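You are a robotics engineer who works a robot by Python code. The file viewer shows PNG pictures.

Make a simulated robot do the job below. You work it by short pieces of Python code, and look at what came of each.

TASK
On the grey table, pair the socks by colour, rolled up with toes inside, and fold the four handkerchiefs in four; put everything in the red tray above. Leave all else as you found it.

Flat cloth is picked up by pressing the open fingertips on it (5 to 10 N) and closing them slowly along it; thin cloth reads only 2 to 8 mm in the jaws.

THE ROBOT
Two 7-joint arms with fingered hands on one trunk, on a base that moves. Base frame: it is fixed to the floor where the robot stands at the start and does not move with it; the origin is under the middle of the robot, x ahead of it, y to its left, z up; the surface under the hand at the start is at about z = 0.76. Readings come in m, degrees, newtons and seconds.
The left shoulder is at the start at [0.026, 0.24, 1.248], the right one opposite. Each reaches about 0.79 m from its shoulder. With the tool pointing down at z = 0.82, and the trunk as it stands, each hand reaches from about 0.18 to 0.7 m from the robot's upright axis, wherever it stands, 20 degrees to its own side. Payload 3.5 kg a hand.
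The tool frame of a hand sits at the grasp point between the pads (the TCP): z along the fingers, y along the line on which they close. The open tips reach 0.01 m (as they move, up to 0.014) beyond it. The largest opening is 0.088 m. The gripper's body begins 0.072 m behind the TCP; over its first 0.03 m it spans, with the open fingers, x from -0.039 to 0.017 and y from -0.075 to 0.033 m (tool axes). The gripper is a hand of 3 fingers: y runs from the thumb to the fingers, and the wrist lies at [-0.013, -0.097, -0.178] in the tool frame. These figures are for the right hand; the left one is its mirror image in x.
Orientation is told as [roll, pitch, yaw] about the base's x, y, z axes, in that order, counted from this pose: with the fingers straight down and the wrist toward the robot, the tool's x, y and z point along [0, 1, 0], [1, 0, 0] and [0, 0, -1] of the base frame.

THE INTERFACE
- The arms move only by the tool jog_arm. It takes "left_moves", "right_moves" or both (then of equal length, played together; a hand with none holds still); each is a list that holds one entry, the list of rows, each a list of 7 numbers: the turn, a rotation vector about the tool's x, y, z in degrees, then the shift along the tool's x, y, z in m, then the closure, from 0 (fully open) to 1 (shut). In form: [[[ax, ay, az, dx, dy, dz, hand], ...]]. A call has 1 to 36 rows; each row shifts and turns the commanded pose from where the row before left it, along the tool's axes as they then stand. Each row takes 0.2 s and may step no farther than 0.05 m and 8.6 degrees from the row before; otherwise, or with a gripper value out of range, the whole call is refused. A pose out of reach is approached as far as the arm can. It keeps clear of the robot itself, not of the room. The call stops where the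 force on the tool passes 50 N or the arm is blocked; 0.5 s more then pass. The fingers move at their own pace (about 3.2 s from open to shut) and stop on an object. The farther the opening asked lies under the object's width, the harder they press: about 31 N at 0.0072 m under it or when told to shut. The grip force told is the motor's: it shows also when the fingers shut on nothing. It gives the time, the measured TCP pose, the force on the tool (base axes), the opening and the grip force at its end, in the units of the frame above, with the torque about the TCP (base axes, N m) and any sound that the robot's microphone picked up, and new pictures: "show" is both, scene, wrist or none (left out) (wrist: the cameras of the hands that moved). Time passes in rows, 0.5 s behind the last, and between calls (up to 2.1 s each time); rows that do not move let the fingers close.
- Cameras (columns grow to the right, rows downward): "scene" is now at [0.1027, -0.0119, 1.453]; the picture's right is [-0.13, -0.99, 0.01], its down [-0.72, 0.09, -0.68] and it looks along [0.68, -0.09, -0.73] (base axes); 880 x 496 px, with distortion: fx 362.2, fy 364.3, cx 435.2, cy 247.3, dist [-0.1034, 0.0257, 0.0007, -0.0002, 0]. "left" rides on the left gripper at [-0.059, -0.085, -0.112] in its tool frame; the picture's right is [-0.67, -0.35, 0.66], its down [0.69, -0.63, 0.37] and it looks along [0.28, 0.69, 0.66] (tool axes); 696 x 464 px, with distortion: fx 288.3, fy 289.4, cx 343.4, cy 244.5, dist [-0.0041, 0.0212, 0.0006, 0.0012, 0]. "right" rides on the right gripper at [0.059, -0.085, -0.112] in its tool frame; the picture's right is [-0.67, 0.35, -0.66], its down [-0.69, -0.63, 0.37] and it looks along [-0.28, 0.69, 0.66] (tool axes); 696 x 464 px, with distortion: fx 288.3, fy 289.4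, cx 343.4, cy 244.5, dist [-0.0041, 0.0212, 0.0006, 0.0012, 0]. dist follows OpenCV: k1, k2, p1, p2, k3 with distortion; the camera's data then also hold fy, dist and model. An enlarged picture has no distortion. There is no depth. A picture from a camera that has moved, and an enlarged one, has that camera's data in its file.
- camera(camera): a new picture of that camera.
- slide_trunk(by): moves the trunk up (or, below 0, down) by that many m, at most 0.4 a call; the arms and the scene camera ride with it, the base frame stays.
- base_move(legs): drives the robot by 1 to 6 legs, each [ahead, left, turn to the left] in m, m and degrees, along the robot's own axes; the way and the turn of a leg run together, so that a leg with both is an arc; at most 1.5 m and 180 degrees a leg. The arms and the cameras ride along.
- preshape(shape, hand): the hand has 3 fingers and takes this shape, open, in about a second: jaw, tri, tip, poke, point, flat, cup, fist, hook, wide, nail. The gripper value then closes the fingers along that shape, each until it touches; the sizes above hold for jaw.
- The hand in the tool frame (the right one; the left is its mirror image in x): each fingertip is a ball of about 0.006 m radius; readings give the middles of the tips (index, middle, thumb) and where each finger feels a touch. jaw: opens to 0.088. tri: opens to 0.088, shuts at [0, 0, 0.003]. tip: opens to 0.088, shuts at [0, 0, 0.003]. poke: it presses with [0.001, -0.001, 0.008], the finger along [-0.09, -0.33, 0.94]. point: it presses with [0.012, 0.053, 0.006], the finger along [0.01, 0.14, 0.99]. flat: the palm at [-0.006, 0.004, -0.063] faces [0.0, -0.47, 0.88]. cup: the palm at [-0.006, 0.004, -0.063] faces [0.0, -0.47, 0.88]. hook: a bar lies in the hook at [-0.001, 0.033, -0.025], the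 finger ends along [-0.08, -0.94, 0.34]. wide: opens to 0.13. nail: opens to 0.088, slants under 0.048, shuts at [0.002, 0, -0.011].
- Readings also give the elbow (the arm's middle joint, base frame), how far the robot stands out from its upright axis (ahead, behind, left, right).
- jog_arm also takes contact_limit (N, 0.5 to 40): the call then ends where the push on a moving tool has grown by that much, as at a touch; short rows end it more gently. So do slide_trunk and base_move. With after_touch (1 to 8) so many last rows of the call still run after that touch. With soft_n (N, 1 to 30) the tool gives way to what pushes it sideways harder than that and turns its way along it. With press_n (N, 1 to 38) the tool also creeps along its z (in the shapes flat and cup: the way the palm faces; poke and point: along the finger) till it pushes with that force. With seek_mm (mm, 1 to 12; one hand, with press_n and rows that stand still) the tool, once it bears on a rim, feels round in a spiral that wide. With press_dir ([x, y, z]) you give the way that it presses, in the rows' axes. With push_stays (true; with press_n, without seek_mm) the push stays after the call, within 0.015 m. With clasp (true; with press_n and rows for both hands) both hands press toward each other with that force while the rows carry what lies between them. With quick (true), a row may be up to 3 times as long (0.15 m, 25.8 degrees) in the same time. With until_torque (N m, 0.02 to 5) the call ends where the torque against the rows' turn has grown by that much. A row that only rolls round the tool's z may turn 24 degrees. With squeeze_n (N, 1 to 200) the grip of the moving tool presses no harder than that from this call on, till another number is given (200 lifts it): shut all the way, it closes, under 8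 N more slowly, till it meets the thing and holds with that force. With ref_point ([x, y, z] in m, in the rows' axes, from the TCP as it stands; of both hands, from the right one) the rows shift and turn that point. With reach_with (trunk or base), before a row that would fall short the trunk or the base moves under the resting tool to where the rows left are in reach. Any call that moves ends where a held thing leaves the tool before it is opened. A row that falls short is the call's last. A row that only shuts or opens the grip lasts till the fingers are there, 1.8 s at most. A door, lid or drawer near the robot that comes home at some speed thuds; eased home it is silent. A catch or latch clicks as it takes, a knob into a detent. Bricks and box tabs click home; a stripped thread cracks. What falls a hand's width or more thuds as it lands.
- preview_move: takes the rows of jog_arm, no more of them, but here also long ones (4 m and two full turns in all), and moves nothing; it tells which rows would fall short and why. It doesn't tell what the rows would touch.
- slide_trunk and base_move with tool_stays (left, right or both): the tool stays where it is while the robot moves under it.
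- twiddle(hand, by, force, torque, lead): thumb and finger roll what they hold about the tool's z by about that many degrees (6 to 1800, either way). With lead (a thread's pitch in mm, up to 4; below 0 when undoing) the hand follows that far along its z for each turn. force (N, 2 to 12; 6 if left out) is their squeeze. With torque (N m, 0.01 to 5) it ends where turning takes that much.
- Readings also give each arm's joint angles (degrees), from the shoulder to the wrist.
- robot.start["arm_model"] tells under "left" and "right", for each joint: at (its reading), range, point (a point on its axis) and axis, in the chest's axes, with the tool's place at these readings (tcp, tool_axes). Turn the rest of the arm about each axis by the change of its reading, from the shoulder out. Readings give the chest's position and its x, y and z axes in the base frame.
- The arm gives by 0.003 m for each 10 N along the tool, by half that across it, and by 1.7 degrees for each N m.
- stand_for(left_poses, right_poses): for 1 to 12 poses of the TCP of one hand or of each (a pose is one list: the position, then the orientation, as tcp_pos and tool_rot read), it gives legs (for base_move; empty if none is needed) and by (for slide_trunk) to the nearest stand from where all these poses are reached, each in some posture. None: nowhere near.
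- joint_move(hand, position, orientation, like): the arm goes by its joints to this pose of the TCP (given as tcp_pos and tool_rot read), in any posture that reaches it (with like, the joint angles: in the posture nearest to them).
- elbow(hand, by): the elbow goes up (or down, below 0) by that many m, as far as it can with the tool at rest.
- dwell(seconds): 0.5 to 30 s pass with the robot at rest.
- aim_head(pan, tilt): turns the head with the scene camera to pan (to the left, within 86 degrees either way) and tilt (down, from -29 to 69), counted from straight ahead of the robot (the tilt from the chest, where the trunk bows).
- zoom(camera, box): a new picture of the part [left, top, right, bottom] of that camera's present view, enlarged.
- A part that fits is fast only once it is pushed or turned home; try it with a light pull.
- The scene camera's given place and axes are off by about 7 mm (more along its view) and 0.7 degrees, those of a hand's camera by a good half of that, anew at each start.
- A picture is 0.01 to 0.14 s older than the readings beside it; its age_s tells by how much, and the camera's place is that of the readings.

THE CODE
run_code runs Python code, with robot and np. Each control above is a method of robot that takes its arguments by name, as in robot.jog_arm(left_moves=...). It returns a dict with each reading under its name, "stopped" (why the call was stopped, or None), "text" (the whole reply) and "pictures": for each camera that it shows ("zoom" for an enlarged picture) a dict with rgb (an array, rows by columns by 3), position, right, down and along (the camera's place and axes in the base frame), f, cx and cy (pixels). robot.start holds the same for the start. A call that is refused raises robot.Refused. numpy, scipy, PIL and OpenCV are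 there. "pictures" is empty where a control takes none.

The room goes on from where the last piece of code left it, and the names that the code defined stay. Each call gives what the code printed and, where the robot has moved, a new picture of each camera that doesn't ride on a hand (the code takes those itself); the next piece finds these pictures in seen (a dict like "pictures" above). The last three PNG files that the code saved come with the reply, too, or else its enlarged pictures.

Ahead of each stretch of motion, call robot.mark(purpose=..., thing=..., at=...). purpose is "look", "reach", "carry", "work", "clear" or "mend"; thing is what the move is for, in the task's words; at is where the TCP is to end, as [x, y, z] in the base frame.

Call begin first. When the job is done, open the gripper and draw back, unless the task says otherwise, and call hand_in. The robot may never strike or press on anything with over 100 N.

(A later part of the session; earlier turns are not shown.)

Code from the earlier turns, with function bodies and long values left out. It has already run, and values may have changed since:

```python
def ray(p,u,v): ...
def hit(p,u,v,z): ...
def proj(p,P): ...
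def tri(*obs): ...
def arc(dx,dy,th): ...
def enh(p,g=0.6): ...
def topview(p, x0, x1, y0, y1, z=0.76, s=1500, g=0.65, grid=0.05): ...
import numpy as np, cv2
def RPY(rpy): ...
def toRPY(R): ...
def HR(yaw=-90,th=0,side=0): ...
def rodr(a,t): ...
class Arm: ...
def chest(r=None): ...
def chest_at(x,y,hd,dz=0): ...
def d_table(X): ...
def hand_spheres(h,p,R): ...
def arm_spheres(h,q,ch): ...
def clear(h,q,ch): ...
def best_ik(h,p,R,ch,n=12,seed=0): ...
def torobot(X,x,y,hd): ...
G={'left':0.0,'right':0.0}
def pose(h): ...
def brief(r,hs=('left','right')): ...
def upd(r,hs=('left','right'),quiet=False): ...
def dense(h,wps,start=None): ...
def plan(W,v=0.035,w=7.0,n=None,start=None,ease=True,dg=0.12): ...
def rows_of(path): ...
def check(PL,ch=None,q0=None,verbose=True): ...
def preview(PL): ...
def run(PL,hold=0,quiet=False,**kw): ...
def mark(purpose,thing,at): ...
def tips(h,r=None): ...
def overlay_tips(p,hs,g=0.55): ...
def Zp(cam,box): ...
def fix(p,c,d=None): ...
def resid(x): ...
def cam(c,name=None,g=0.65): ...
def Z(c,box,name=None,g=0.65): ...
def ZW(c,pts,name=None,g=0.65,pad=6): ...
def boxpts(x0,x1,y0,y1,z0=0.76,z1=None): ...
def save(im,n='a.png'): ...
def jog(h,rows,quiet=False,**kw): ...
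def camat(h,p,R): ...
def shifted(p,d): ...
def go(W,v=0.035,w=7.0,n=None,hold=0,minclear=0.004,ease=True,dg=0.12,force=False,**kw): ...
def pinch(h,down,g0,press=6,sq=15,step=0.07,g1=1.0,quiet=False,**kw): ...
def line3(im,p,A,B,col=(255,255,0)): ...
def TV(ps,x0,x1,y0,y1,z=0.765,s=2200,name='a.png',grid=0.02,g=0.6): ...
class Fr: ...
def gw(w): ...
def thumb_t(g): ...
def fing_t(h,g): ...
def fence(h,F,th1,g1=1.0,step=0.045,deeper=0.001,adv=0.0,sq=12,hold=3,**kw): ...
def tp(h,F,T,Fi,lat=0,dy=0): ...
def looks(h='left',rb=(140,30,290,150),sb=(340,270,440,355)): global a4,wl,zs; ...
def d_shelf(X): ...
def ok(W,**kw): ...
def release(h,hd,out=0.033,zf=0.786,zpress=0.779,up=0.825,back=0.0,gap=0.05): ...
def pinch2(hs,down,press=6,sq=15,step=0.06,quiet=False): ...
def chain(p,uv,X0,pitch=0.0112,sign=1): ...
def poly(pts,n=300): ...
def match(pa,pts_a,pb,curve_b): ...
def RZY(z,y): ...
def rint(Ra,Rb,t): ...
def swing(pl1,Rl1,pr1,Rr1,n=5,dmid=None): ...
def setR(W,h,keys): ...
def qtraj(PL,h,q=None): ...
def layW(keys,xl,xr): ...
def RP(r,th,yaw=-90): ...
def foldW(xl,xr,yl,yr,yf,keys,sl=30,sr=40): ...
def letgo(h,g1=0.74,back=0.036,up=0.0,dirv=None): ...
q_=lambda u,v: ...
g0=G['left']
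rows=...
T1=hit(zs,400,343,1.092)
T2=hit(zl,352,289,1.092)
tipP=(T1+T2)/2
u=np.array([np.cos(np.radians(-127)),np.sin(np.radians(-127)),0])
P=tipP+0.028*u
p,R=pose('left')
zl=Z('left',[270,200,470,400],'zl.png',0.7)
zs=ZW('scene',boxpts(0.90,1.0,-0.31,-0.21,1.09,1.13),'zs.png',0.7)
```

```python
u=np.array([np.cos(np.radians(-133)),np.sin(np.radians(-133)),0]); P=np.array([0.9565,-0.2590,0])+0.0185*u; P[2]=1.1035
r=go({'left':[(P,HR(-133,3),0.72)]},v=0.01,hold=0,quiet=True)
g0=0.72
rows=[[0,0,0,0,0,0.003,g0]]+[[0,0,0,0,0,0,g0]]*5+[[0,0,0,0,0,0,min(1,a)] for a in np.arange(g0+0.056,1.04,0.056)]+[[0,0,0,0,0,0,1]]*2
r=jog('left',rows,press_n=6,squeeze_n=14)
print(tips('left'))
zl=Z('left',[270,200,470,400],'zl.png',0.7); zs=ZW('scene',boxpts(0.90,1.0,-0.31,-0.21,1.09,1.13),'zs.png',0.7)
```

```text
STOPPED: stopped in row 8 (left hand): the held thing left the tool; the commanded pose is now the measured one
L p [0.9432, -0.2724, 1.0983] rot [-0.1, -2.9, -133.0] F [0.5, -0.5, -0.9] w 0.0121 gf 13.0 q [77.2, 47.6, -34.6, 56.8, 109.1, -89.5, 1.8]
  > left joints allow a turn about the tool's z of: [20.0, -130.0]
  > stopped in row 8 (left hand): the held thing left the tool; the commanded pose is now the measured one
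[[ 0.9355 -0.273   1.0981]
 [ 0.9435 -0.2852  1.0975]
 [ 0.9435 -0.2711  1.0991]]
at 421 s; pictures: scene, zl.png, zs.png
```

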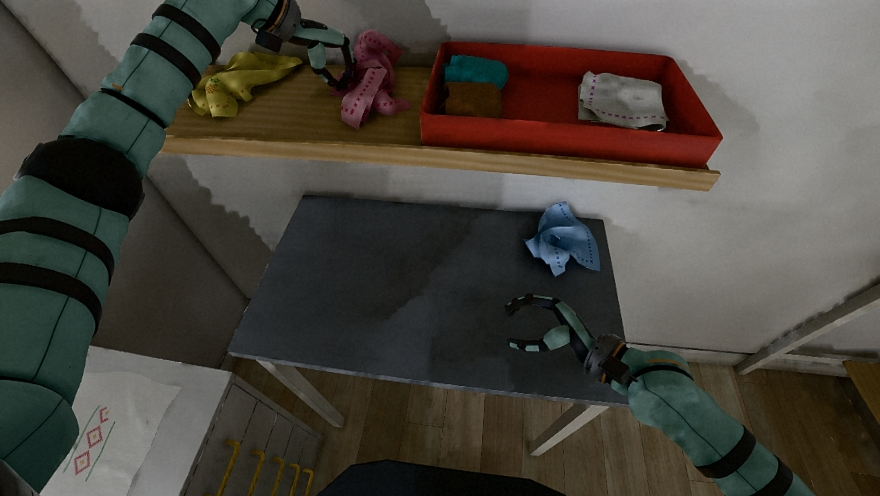

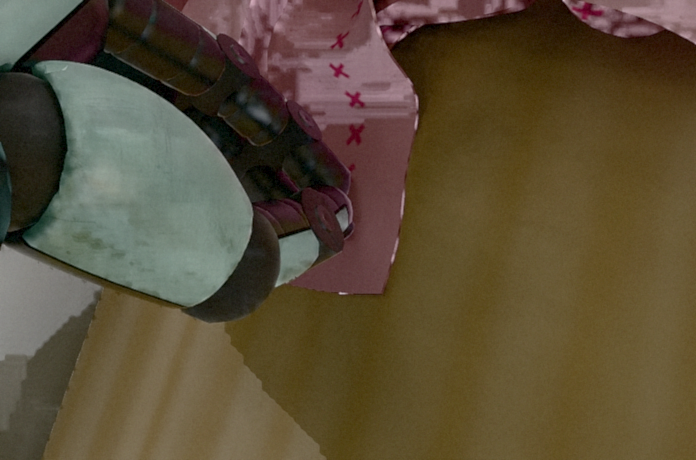

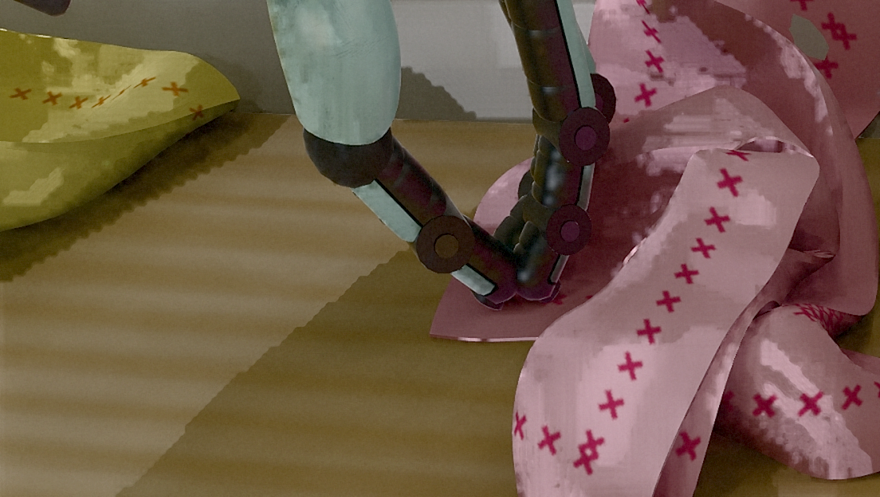

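```python
T2=hit(zl,385,293,1.093); print(T2,hit(zl,355,134,1.093),hit(zl,353,99,1.094),hit(zl,290,287,1.093))
G['left']=0.95
P=T2+0.0295*u; P[2]=1.107; print(P)
p,R=pose('left')
mark('mend','left corner of the pink handkerchief',P.tolist())
r=go({'left':[(p+[0,0,0.010],None,0.88),(P,HR(-133,0.5),0.70)]},v=0.01,dg=0.1,hold=2,ease=False)
print(tips('left'))
zl=Z('left',[270,170,470,370],'zl.png',0.7); zs=ZW('scene',boxpts(0.90,1.0,-0.31,-0.21,1.09,1.13),'zs.png',0.7)
```

```text
[ 0.9567 -0.2554  1.093 ] [ 0.9222 -0.2748  1.093 ] [ 0.9135 -0.2775  1.094 ] [ 0.9604 -0.282   1.093 ]
[ 0.9365 -0.277   1.107 ]
L p [0.9366, -0.2768, 1.1074] rot [0.2, -0.7, -132.9] F [0.1, -0.7, -1.4] w 0.0251 gf 0.1 q [80.9, 45.5, -36.0, 52.4, 109.1, -92.3, 2.4]
  > left joints allow a turn about the tool's z of: [20.0, -120.0]
[[ 0.9198 -0.2883  1.1039]
 [ 0.9302 -0.2967  1.1057]
 [ 0.9497 -0.2635  1.1057]]
at 422 s; pictures: scene, zl.png, zs.png
```

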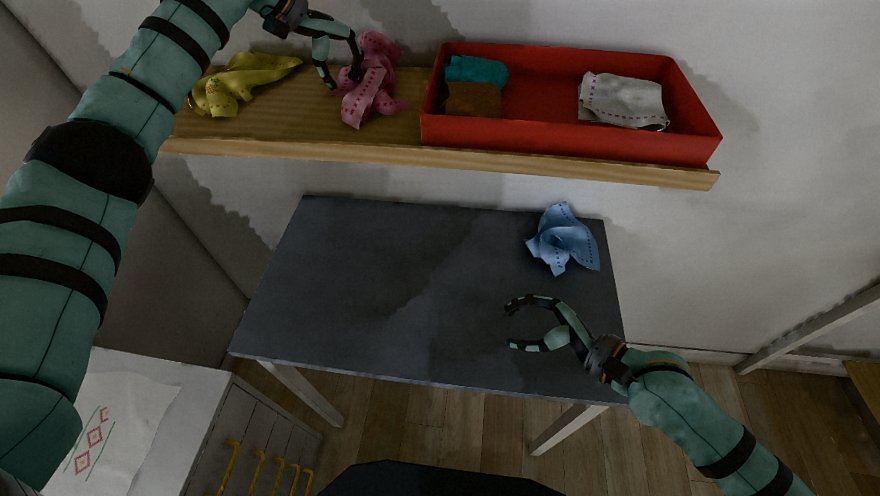

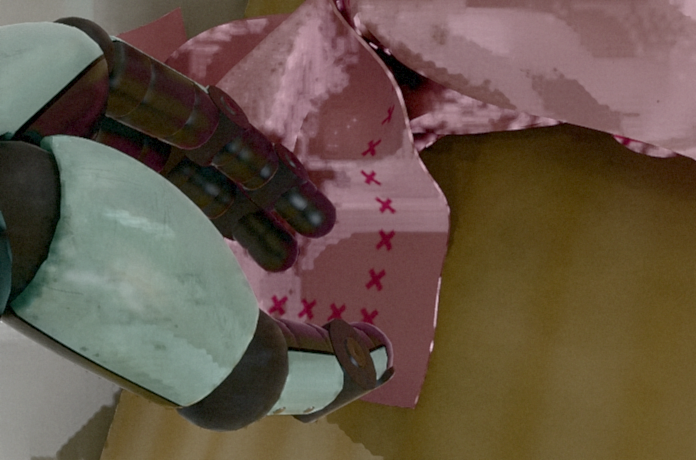

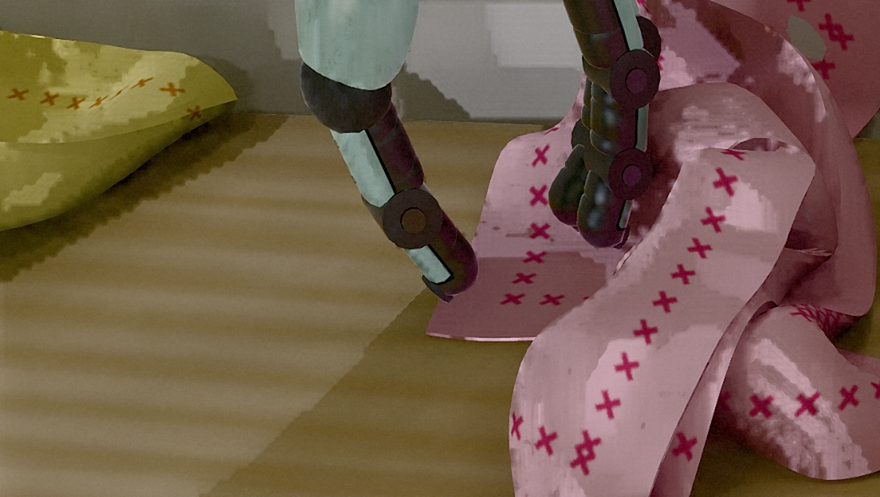

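```python
g0=0.70
rows=[[-0.8,0,0,0,0,0.005,g0],[0,0,0,0,0,0.003,g0]]+[[0,0,0,0,0,0,g0]]*6+[[0,0,0,0,0,0,min(1,a)] for a in np.arange(g0+0.06,1.04,0.06)]+[[0,0,0,0,0,0,1]]*2
r=jog('left',rows,press_n=8,squeeze_n=14)
print(tips('left'),r['left_mean force'] if 'left_mean force' in r else '')
zl=Z('left',[270,190,470,390],'zl.png',0.7); zs=ZW('scene',boxpts(0.90,1.0,-0.31,-0.21,1.09,1.13),'zs.png',0.7)
```

```text
L p [0.9341, -0.2759, 1.0988] rot [0.0, -1.5, -133.0] F [-3.0, -0.7, 8.8] w 0.0047 gf 14.0 q [79.3, 45.4, -35.5, 53.2, 108.4, -90.6, 1.6]
  > left joints allow a turn about the tool's z of: [20.0, -120.0]
[[ 0.9279 -0.2757  1.0971]
 [ 0.9374 -0.2863  1.098 ]
 [ 0.9353 -0.2758  1.099 ]] [-0.42, -2.96, 8.26]
at 428 s; pictures: scene, zl.png, zs.png
```

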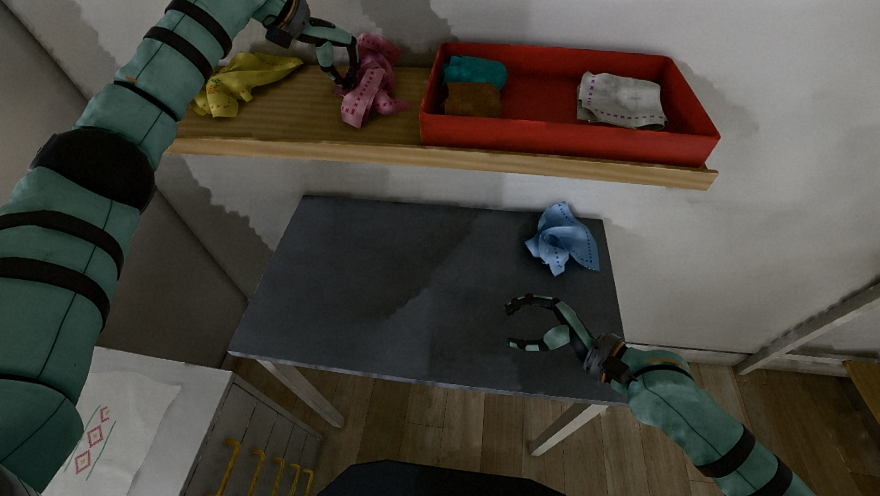

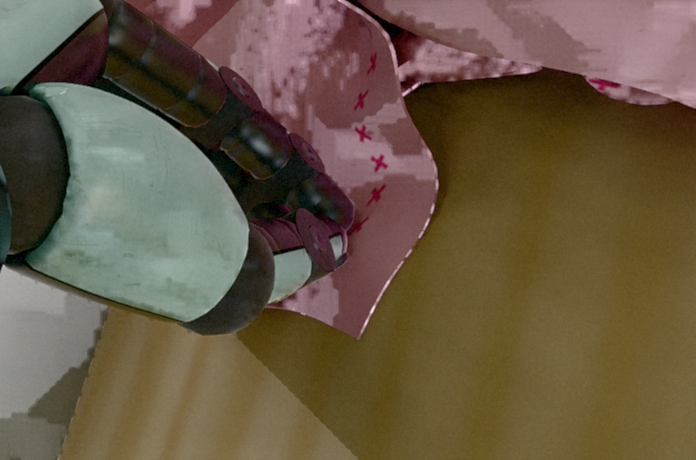

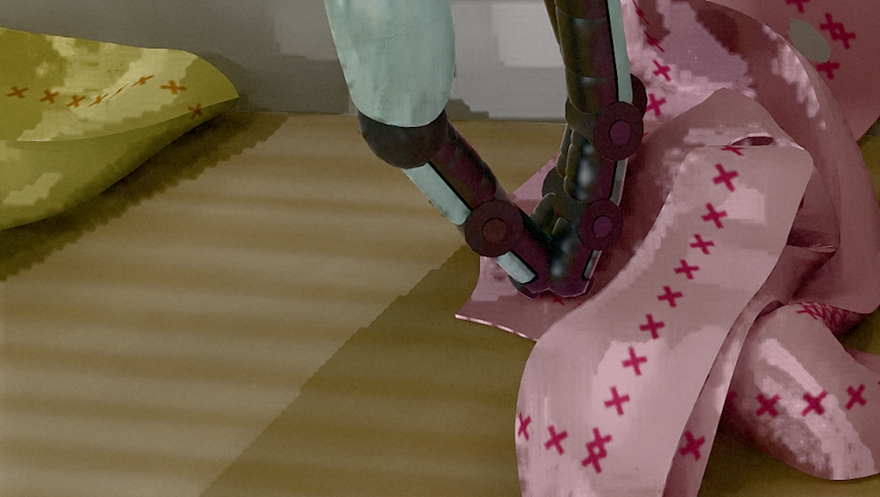

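```python
p,R=pose('left')
mark('carry','pink handkerchief',(p+[0.008,0.01,0.035]).tolist())
r=go({'left':[(p+[0.002,0.002,0.012],None,None),(p+[0.008,0.012,0.04],HR(-133,8),None)]},v=0.012,hold=1)
print(tips('left'))
zl=Z('left',[270,190,520,440],'zl.png',0.7); zs=ZW('scene',boxpts(0.86,1.0,-0.31,-0.18,1.09,1.16),'zs.png',0.7)
```

```text
STOPPED: stopped in row 4 (left hand): the held thing left the tool; the commanded pose is now the measured one
L p [0.9416, -0.2704, 1.1204] rot [0.3, -4.5, -133.0] F [-0.1, -0.6, -2.7] w 0.0 gf 7.9 q [78.2, 48.6, -33.5, 58.3, 109.7, -90.2, 3.2]
  > left joints allow a turn about the tool's z of: [30.0, -130.0]
  > stopped in row 4 (left hand): the held thing left the tool; the commanded pose is now the measured one
[[ 0.9336 -0.2702  1.117 ]
 [ 0.9447 -0.2788  1.1175]
 [ 0.9448 -0.2672  1.118 ]]
at 430 s; pictures: scene, zl.png, zs.png
```

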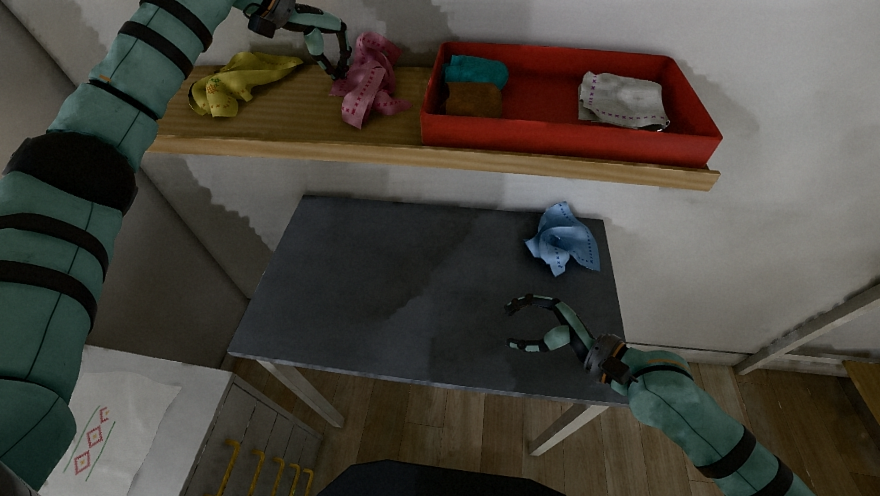

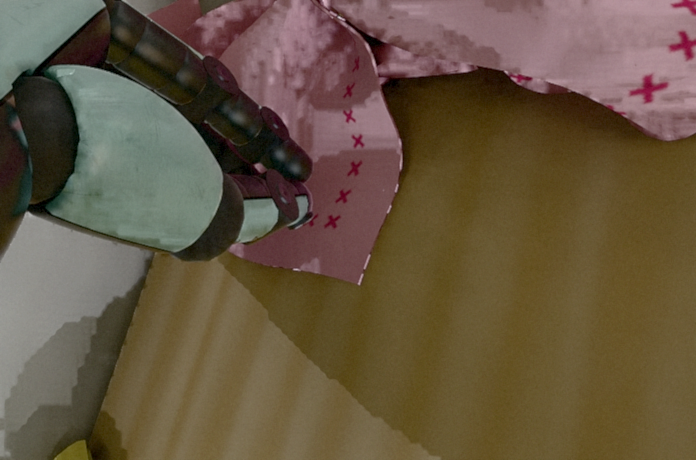

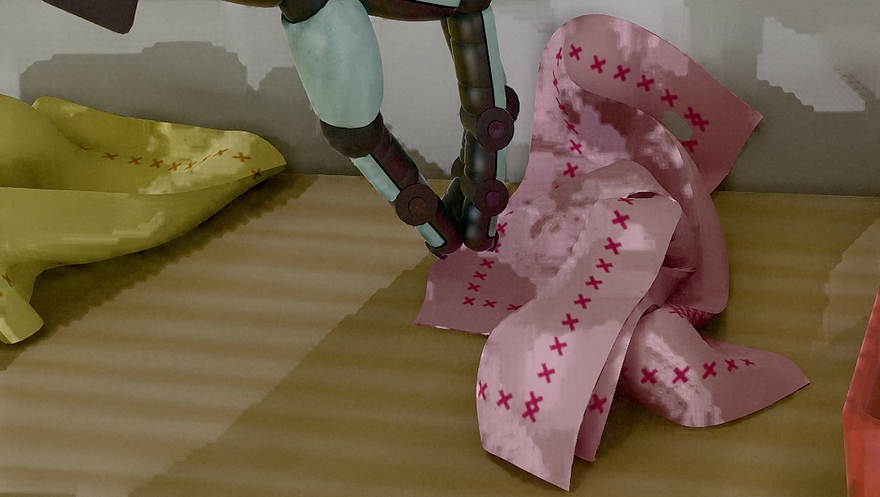

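```python
tp_=hit(zl,360,284,1.093); st_=hit(zl,332,221,1.093); print(tp_,st_,hit(zl,355,167,1.093),hit(zl,313,219,1.093))
G['left']=1.0
hd=-130; u=np.array([np.cos(np.radians(hd)),np.sin(np.radians(hd)),0])
T0=tp_+(st_-tp_)*0.55; print(T0)
g0=0.52
def at_thumb(T,R,g): return (np.array(T)-R@thumb_t(g),R,g)
R1=HR(hd,24)
W={'left':[at_thumb([T0[0],T0[1],1.115],HR(hd,14),0.7),at_thumb([T0[0],T0[1],1.103],R1,g0)]}
print(ok(W,v=0.012)); _=check(plan(W))
mark('mend','left corner of the pink handkerchief',W['left'][-1][0].tolist())
r=go(W,v=0.012,hold=2,dg=0.1,ease=False)
print(tips('left'))
zl=Z('left',[250,220,470,440],'zl.png',0.7); zs=ZW('scene',boxpts(0.88,1.0,-0.31,-0.2,1.09,1.14),'zs.png',0.7)
```

```text
[ 0.9594 -0.2584  1.093 ] [ 0.9434 -0.2737  1.093 ] [ 0.9253 -0.27    1.093 ] [ 0.9438 -0.2814  1.093 ]
[ 0.9506 -0.2668  1.093 ]
(True, 0.038, 'every row is in reach')
left rows 6 clear shelf/table/wall [0.038 0.324 0.06 ] at [6 6 2] ikerr 0.0002 qend [ 65.  50. -24.  70. 102. -67.  -5.]
arm-arm 0.367 at 0
L p [0.9348, -0.2849, 1.1161] rot [-0.1, -24.1, -129.9] F [-0.8, -1.0, -1.9] w 0.0403 gf 0.0 q [64.5, 50.0, -23.8, 70.3, 102.1, -67.1, -4.2]
  > left joints allow a turn about the tool's z of: [40.0, -150.0]
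[[ 0.9136 -0.3016  1.123 ]
 [ 0.9253 -0.3115  1.1234]
 [ 0.9501 -0.2662  1.102 ]]
at 431 s; pictures: scene, zl.png, zs.png
```

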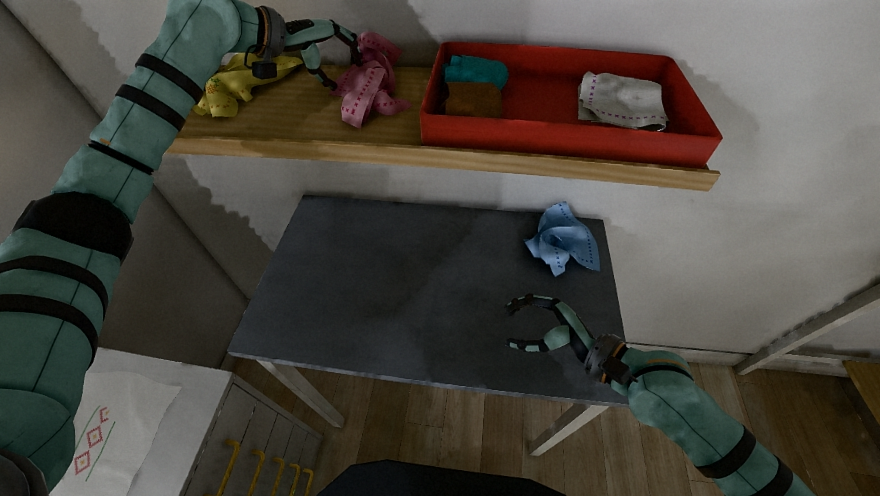

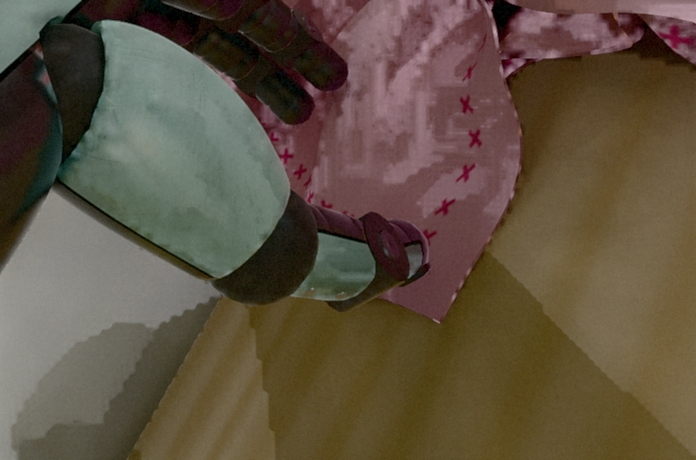

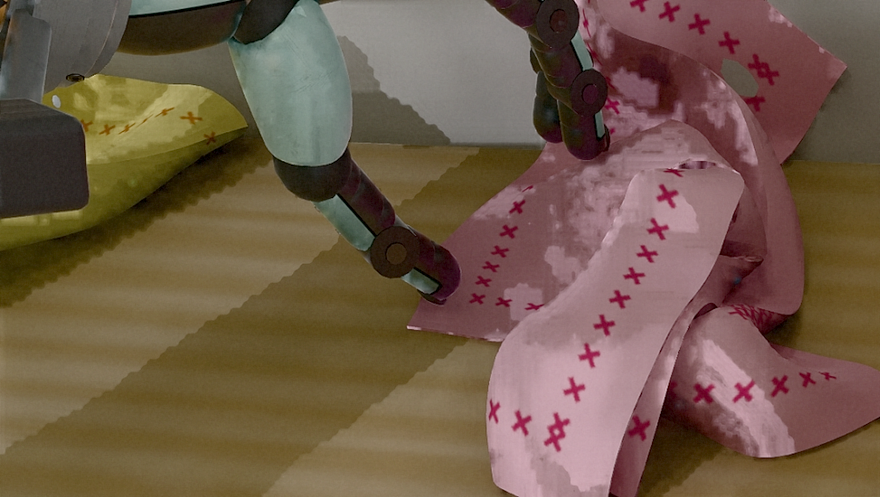

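```python
T=np.array([0.9501,-0.2662,1.0962]); 
W={'left':[at_thumb(T,HR(hd,24),g0),at_thumb(T-0.03*u,HR(hd,20),g0),at_thumb(T-0.055*u,HR(hd,10),g0)]}
mark('mend','left corner of the pink handkerchief',W['left'][-1][0].tolist())
r=go(W,v=0.009,hold=1)
print(tips('left'))
zl=Z('left',[230,160,500,430],'zl.png',0.7); zs=ZW('scene',boxpts(0.86,1.02,-0.31,-0.18,1.09,1.14),'zs.png',0.7)
```

```text
L p [0.9683, -0.2444, 1.1056] rot [-0.1, -10.1, -130.1] F [-2.2, -2.5, 2.3] w 0.0423 gf 0.1 q [66.8, 56.5, -29.0, 73.1, 108.6, -81.8, 5.1]
  > left joints allow a turn about the tool's z of: [50.0, -130.0]
[[ 0.9465 -0.2617  1.1059]
 [ 0.9581 -0.2717  1.1063]
 [ 0.9862 -0.2228  1.0973]]
at 434 s; pictures: scene, zl.png, zs.png
```

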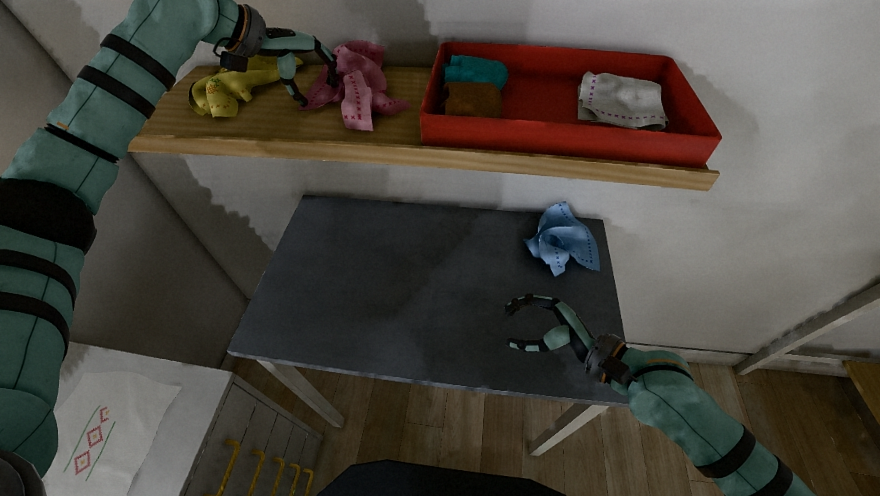

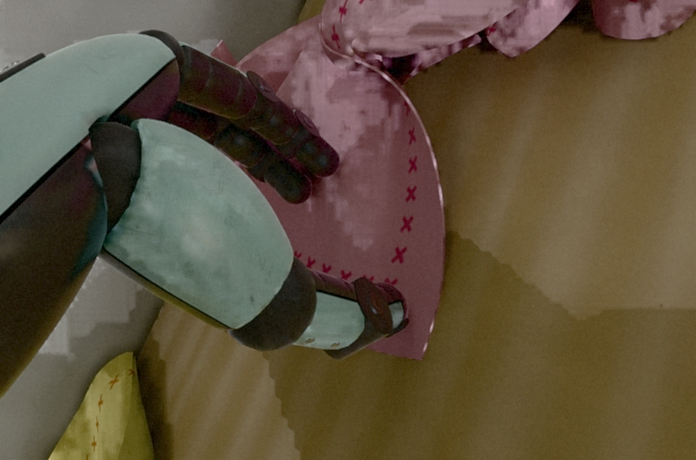

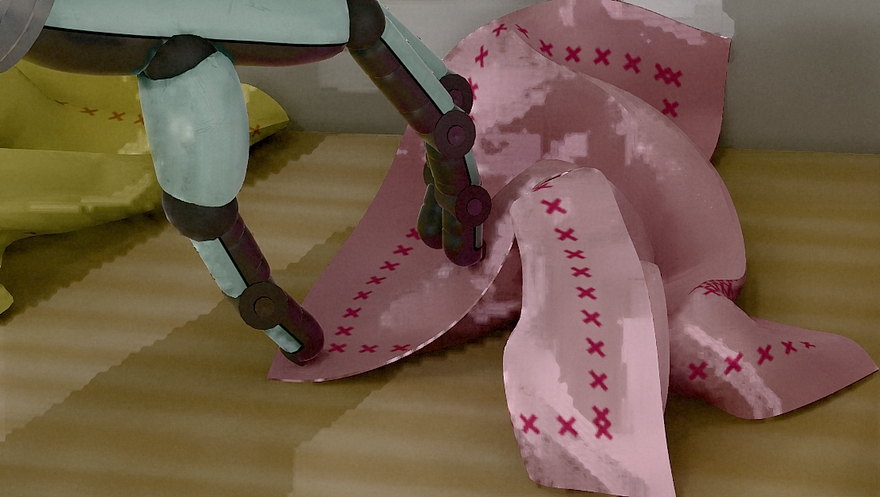

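```python
T=tips('left')[2]; T[2]=1.0972
r=go({'left':[at_thumb(T,HR(hd,1.0),g0)]},v=0.009,w=4,hold=0,quiet=True,ease=False)
n=8
rows=[[0,0,0,0,0,0,g0]]*4+[[-0.45,0,0,0,0,0,g0+(1-g0)*(i+1)/n] for i in range(n)]+[[0,0,0,0,0,0,1]]*2
r=jog('left',rows,press_n=7,squeeze_n=14)
print(tips('left'))
zl=Z('left',[230,160,500,430],'zl.png',0.7); zs=ZW('scene',boxpts(0.86,1.02,-0.31,-0.18,1.09,1.14),'zs.png',0.7)
```

```text
L p [0.9685, -0.2433, 1.0983] rot [0.1, -4.6, -130.0] F [-0.7, -1.1, 9.5] w 0.0107 gf 13.8 q [70.2, 55.2, -32.5, 69.8, 109.2, -86.8, 7.4]
  > left joints allow a turn about the tool's z of: [40.0, -140.0]
[[ 0.9596 -0.2462  1.0967]
 [ 0.9702 -0.2572  1.0976]
 [ 0.9684 -0.241   1.0983]]
at 439 s; pictures: scene, zl.png, zs.png
```

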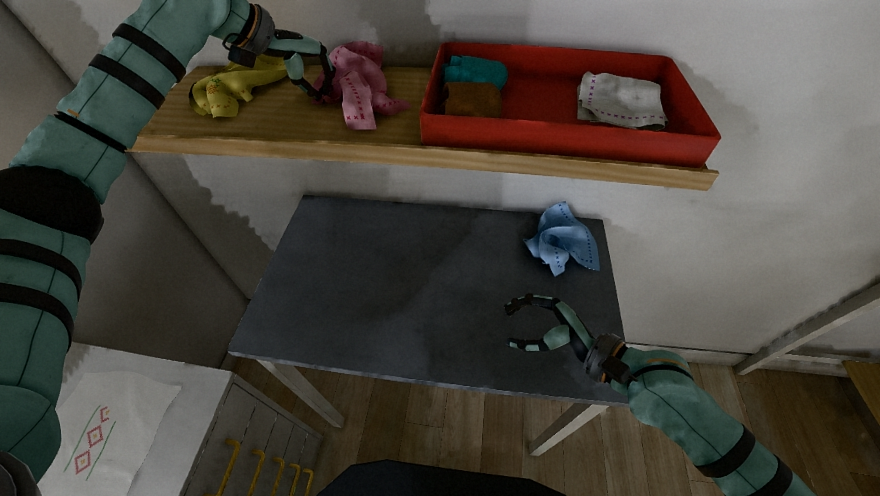

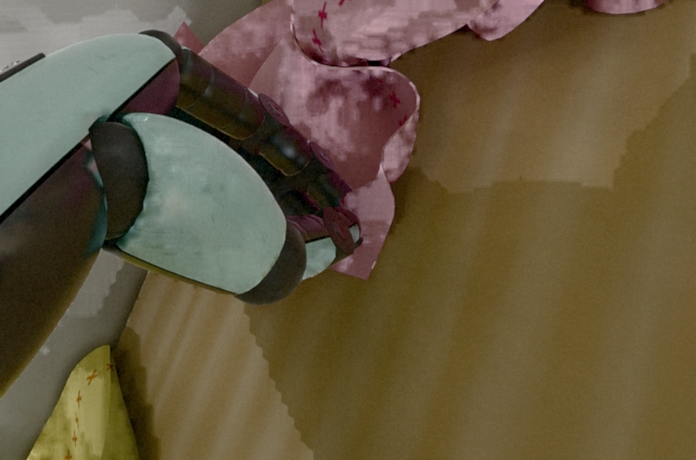

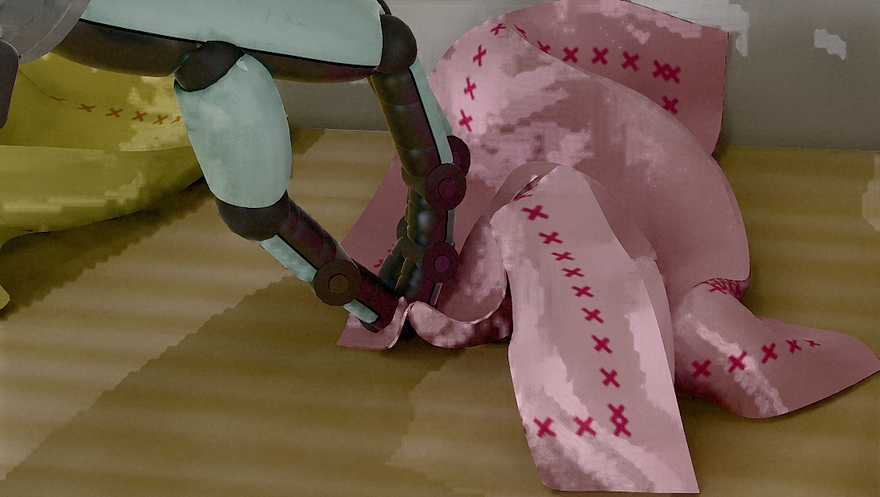

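```python
p,R=pose('left')
mark('carry','pink handkerchief',(p+[0.0,0.02,0.07]).tolist())
r=go({'left':[(p+[0.0,0.002,0.015],None,None),(p+[-0.005,0.02,0.07],HR(-132,14),None)]},v=0.016,hold=1)
print(tips('left'))
zl=Z('left',[260,180,560,464],'zl.png',0.7); zs=ZW('scene',boxpts(0.86,1.02,-0.31,-0.18,1.09,1.18),'zs.png',0.7)
```

```text
L p [0.9639, -0.2242, 1.1635] rot [-0.1, -13.7, -131.9] F [-0.5, -1.6, -0.1] w 0.0063 gf 14.0 q [69.0, 60.6, -26.5, 78.1, 113.7, -84.4, 8.7]
  > left joints allow a turn about the tool's z of: [60.0, -150.0]
[[ 0.954  -0.2258  1.1634]
 [ 0.966  -0.2355  1.1634]
 [ 0.9638 -0.2219  1.1632]]
at 441 s; pictures: scene, zl.png, zs.png
```

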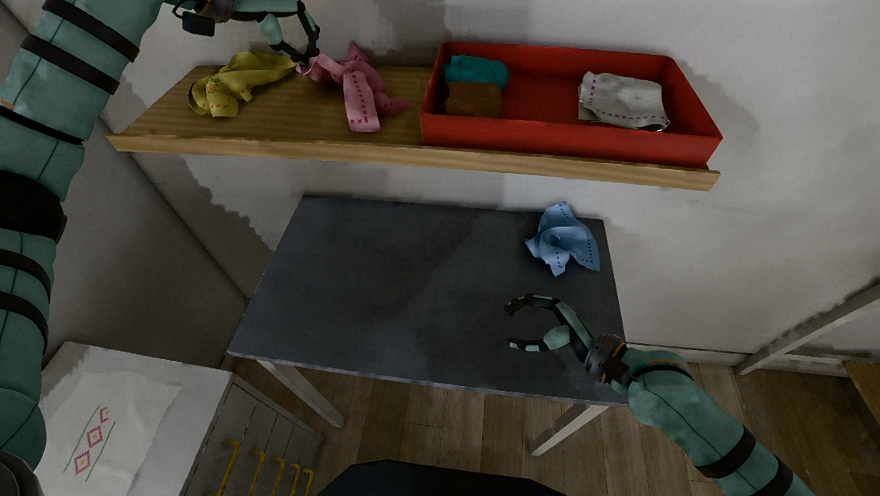

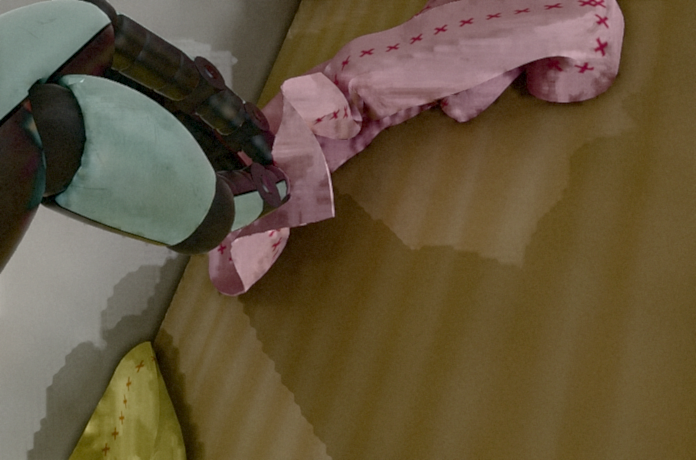

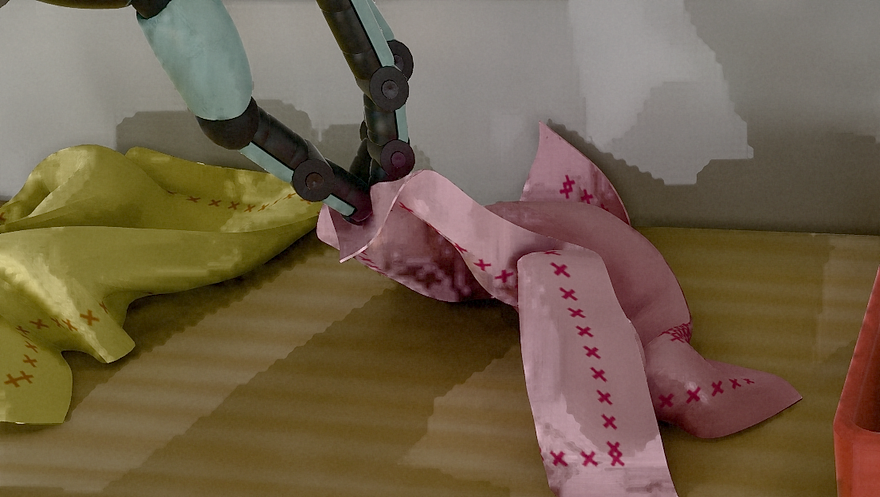

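```python
W={'left':[((0.94,-0.16,1.27),HR(-138,32),None),((0.90,-0.04,1.34),HR(-148,48),None),((0.88,0.03,1.31),HR(-150,48),None)]}
W2=[((0.85,0.02,1.18),HR(-135,30),None),((0.81,-0.035,1.065),HR(-95,18),None)]
print(ok(W)); _=check(plan(W)); print(ok({'left':W['left']+W2}))
mark('carry','pink handkerchief',[0.81,-0.035,1.065])
r=go(W,hold=2)
ps=cam('scene'); pr=cam('right','r0.png',0.7); pl=cam('left','l0.png',0.7)
```

```text
(True, 0.096, 'every row is in reach')
left rows 12 clear shelf/table/wall [0.096 0.37  0.116] at [0 0 0] ikerr 0.0002 qend [ 37.  73.  20. 130. 127. -59.  19.]
arm-arm 0.367 at 0
(False, 0.069, 'left hand would fall short: row 17 (row 17: joint 1, 4 at its end (1 is at the shoulder); short by 0.018 m and 5.0 degrees; another posture of the arm')
L p [0.8796, 0.0308, 1.3088] rot [0.8, -47.9, -150.5] F [-0.9, -1.3, -2.7] w 0.0063 gf 14.6 q [36.6, 72.5, 20.2, 130.4, 126.5, -59.8, 19.9]
  > left joints allow a turn about the tool's z of: [60.0, -140.0]
at 446 s; pictures: scene, r0.png, l0.png
```

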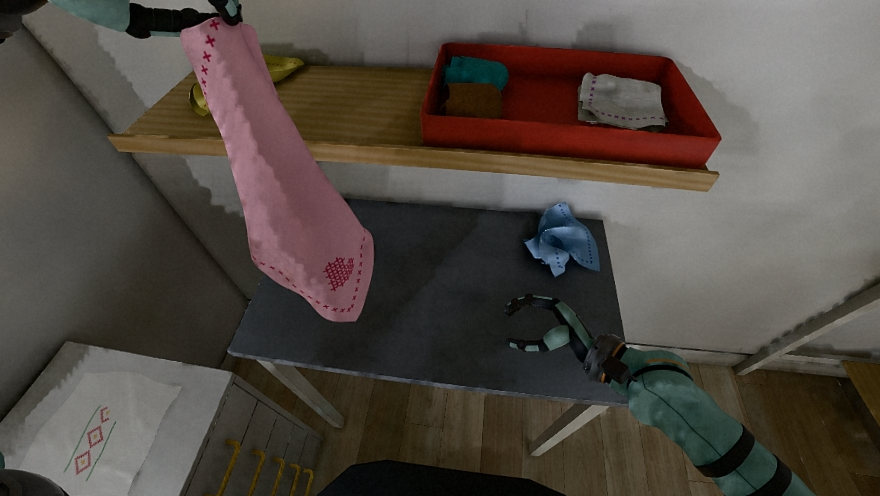

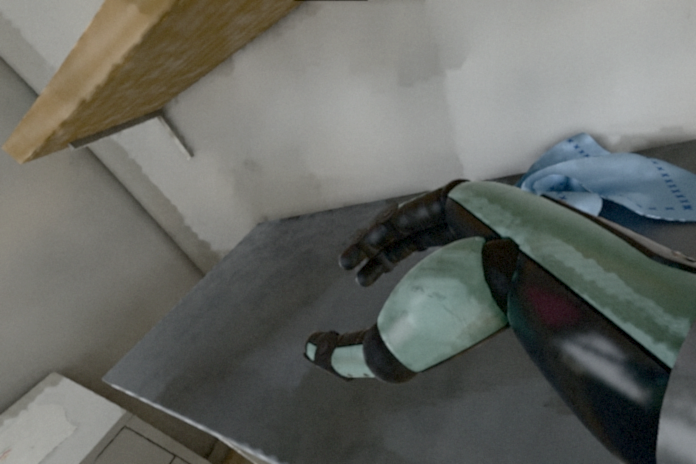

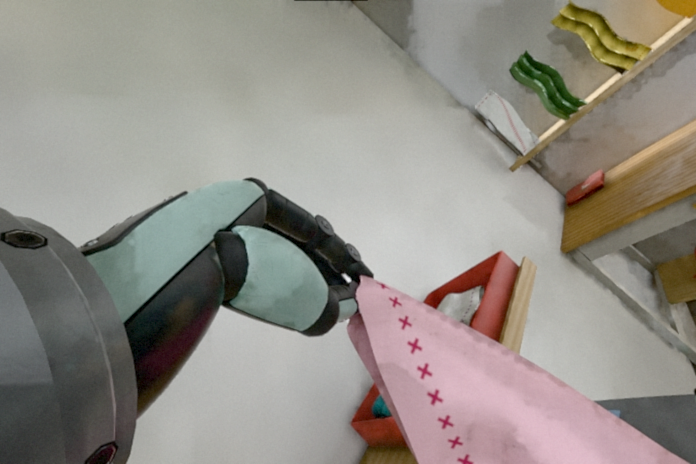

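```python
for mid in [((0.82,-0.02,1.2),HR(-135,30)),((0.81,-0.03,1.2),HR(-125,28)),((0.80,-0.03,1.19),HR(-140,25))]:
    W={'left':[(mid[0],mid[1],None),((0.80,-0.04,1.075),HR(-88,18),None)]}
    o=ok(W); print(o); _=check(plan(W))
    if o[0] and o[1]>0.02: break
r=go(W,hold=3)
ps=ZW('scene',boxpts(0.65,0.92,-0.08,0.12,0.76,1.07),'zs.png',0.7); pl=cam('left','l0.png',0.7); pr=cam('right','r0.png',0.7)
```

```text
(True, 0.064, 'every row is in reach')
left rows 13 clear shelf/table/wall [0.064 0.161 0.314] at [13 11 13] ikerr 0.0027 qend [  39.   -3.  -19.  137.   52. -162.   90.]
arm-arm 0.201 at 13
L p [0.7982, -0.0396, 1.0757] rot [-0.1, -17.8, -88.1] F [-1.4, -2.5, -4.3] w 0.0039 gf 14.8 q [72.8, 47.8, -54.2, 139.4, 89.4, -142.9, 144.0]
  > left joints allow a turn about the tool's z of: [340.0, -10.0]
at 454 s; pictures: scene, zs.png, l0.png, r0.png
```

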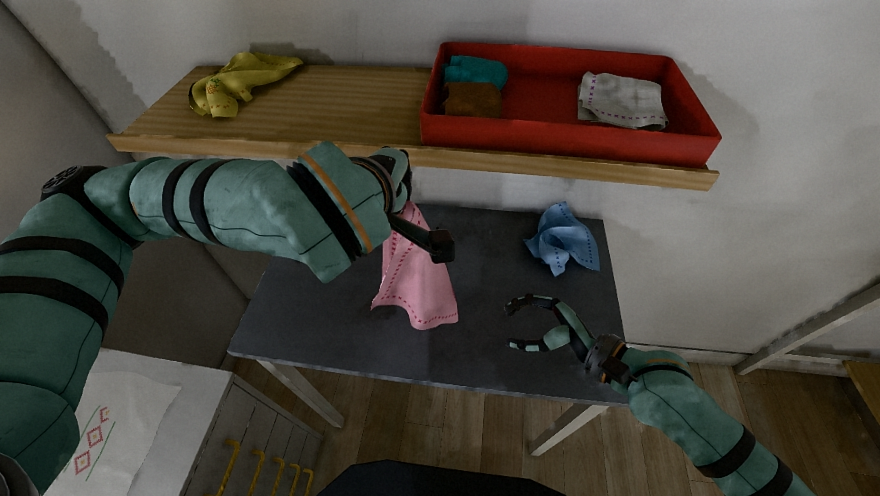

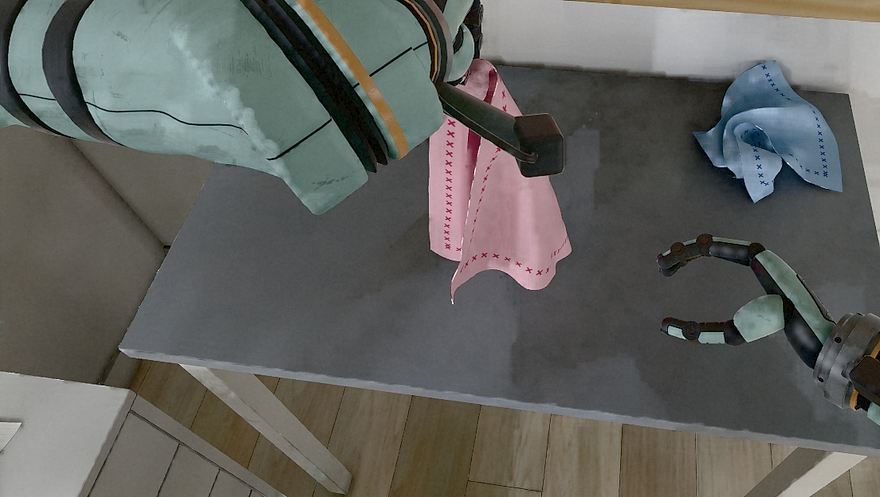

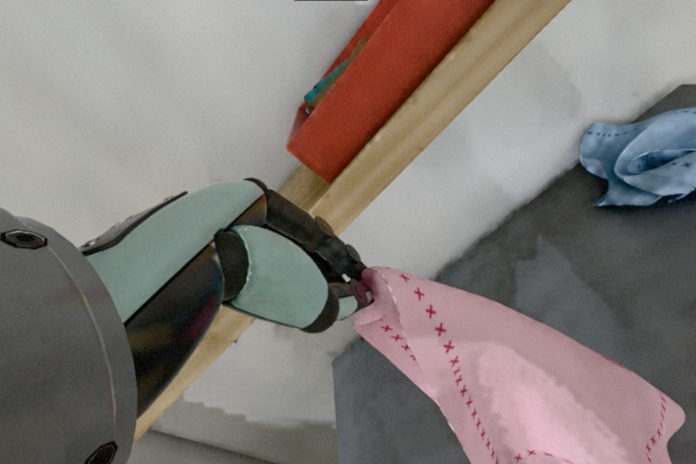

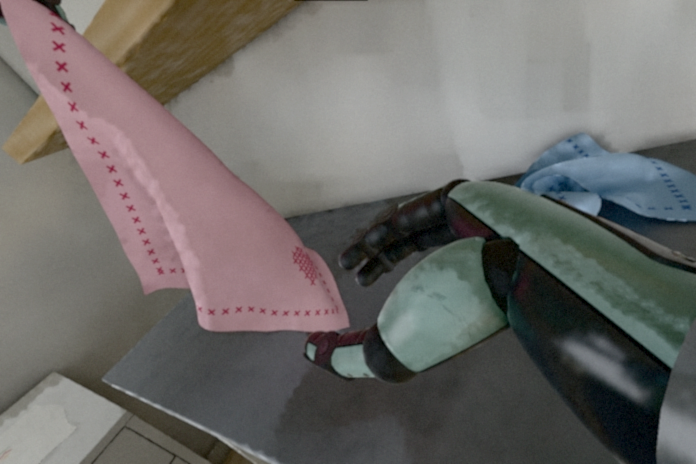

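```python
zs=ZW('scene',boxpts(0.75,0.86,-0.06,0.04,0.83,0.93),'zs.png',0.7); zr=Z('right',[70,150,290,350],'zr.png',0.7)
```

```text
at 454 s; pictures: zs.png, zr.png
```

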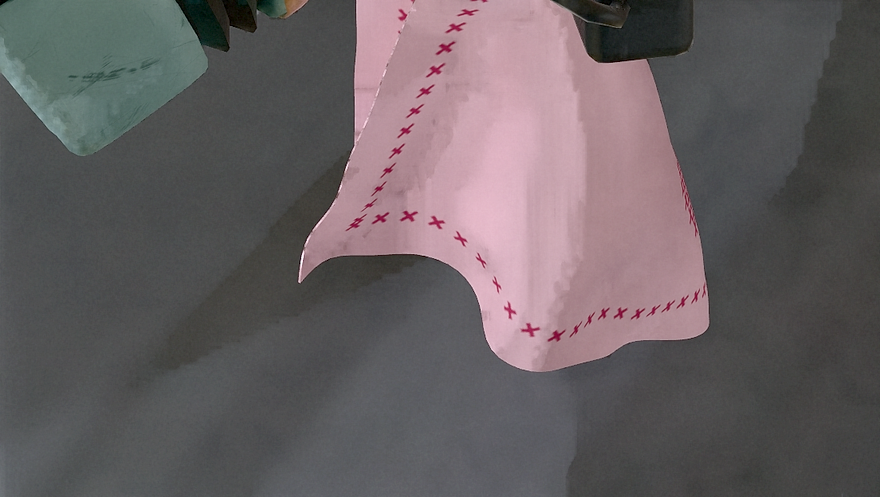

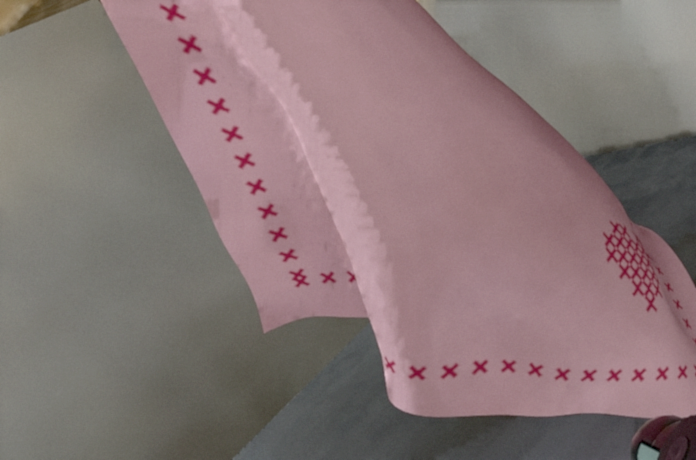

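```python
zs0,zr0=zs,zr
zs=ZW('scene',boxpts(0.75,0.86,-0.06,0.04,0.83,0.93),'zs.png',0.7); zr=Z('right',[70,150,290,350],'zr.png',0.7)
for n,a,b in [('tip',(300,283),(264,333)),('c',(355,223),(299,277)),('u1',(369,205),(289,256)),('u3',(388,170),(267,211)),('u6',(416,111),(232,134)),('d1',(381,218),(328,277)),('lobe',(530,330),(390,366)),('l2',(556,336),(417,372))]:
    print(n,tri((zs0,*a),(zr0,*b)))
```

```text
tip (array([0.8522, 0.0184, 0.9015]), [0.0018, 0.0018])
c (array([0.8363, 0.0005, 0.9134]), [0.0022, 0.0022])
u1 (array([ 0.8307, -0.0006,  0.9234]), [0.0019, 0.0019])
u3 (array([ 0.8226, -0.003 ,  0.9422]), [0.0021, 0.0021])
u6 (array([ 0.8115, -0.0076,  0.9702]), [0.0023, 0.0023])
d1 (array([ 0.8297, -0.0051,  0.9081]), [0.002, 0.002])
lobe (array([0.7776, 0.019 , 0.8876]), [0.0014, 0.0014])
l2 (array([0.7694, 0.0172, 0.8825]), [0.0016, 0.0016])
at 454 s; pictures: zs.png, zr.png
```

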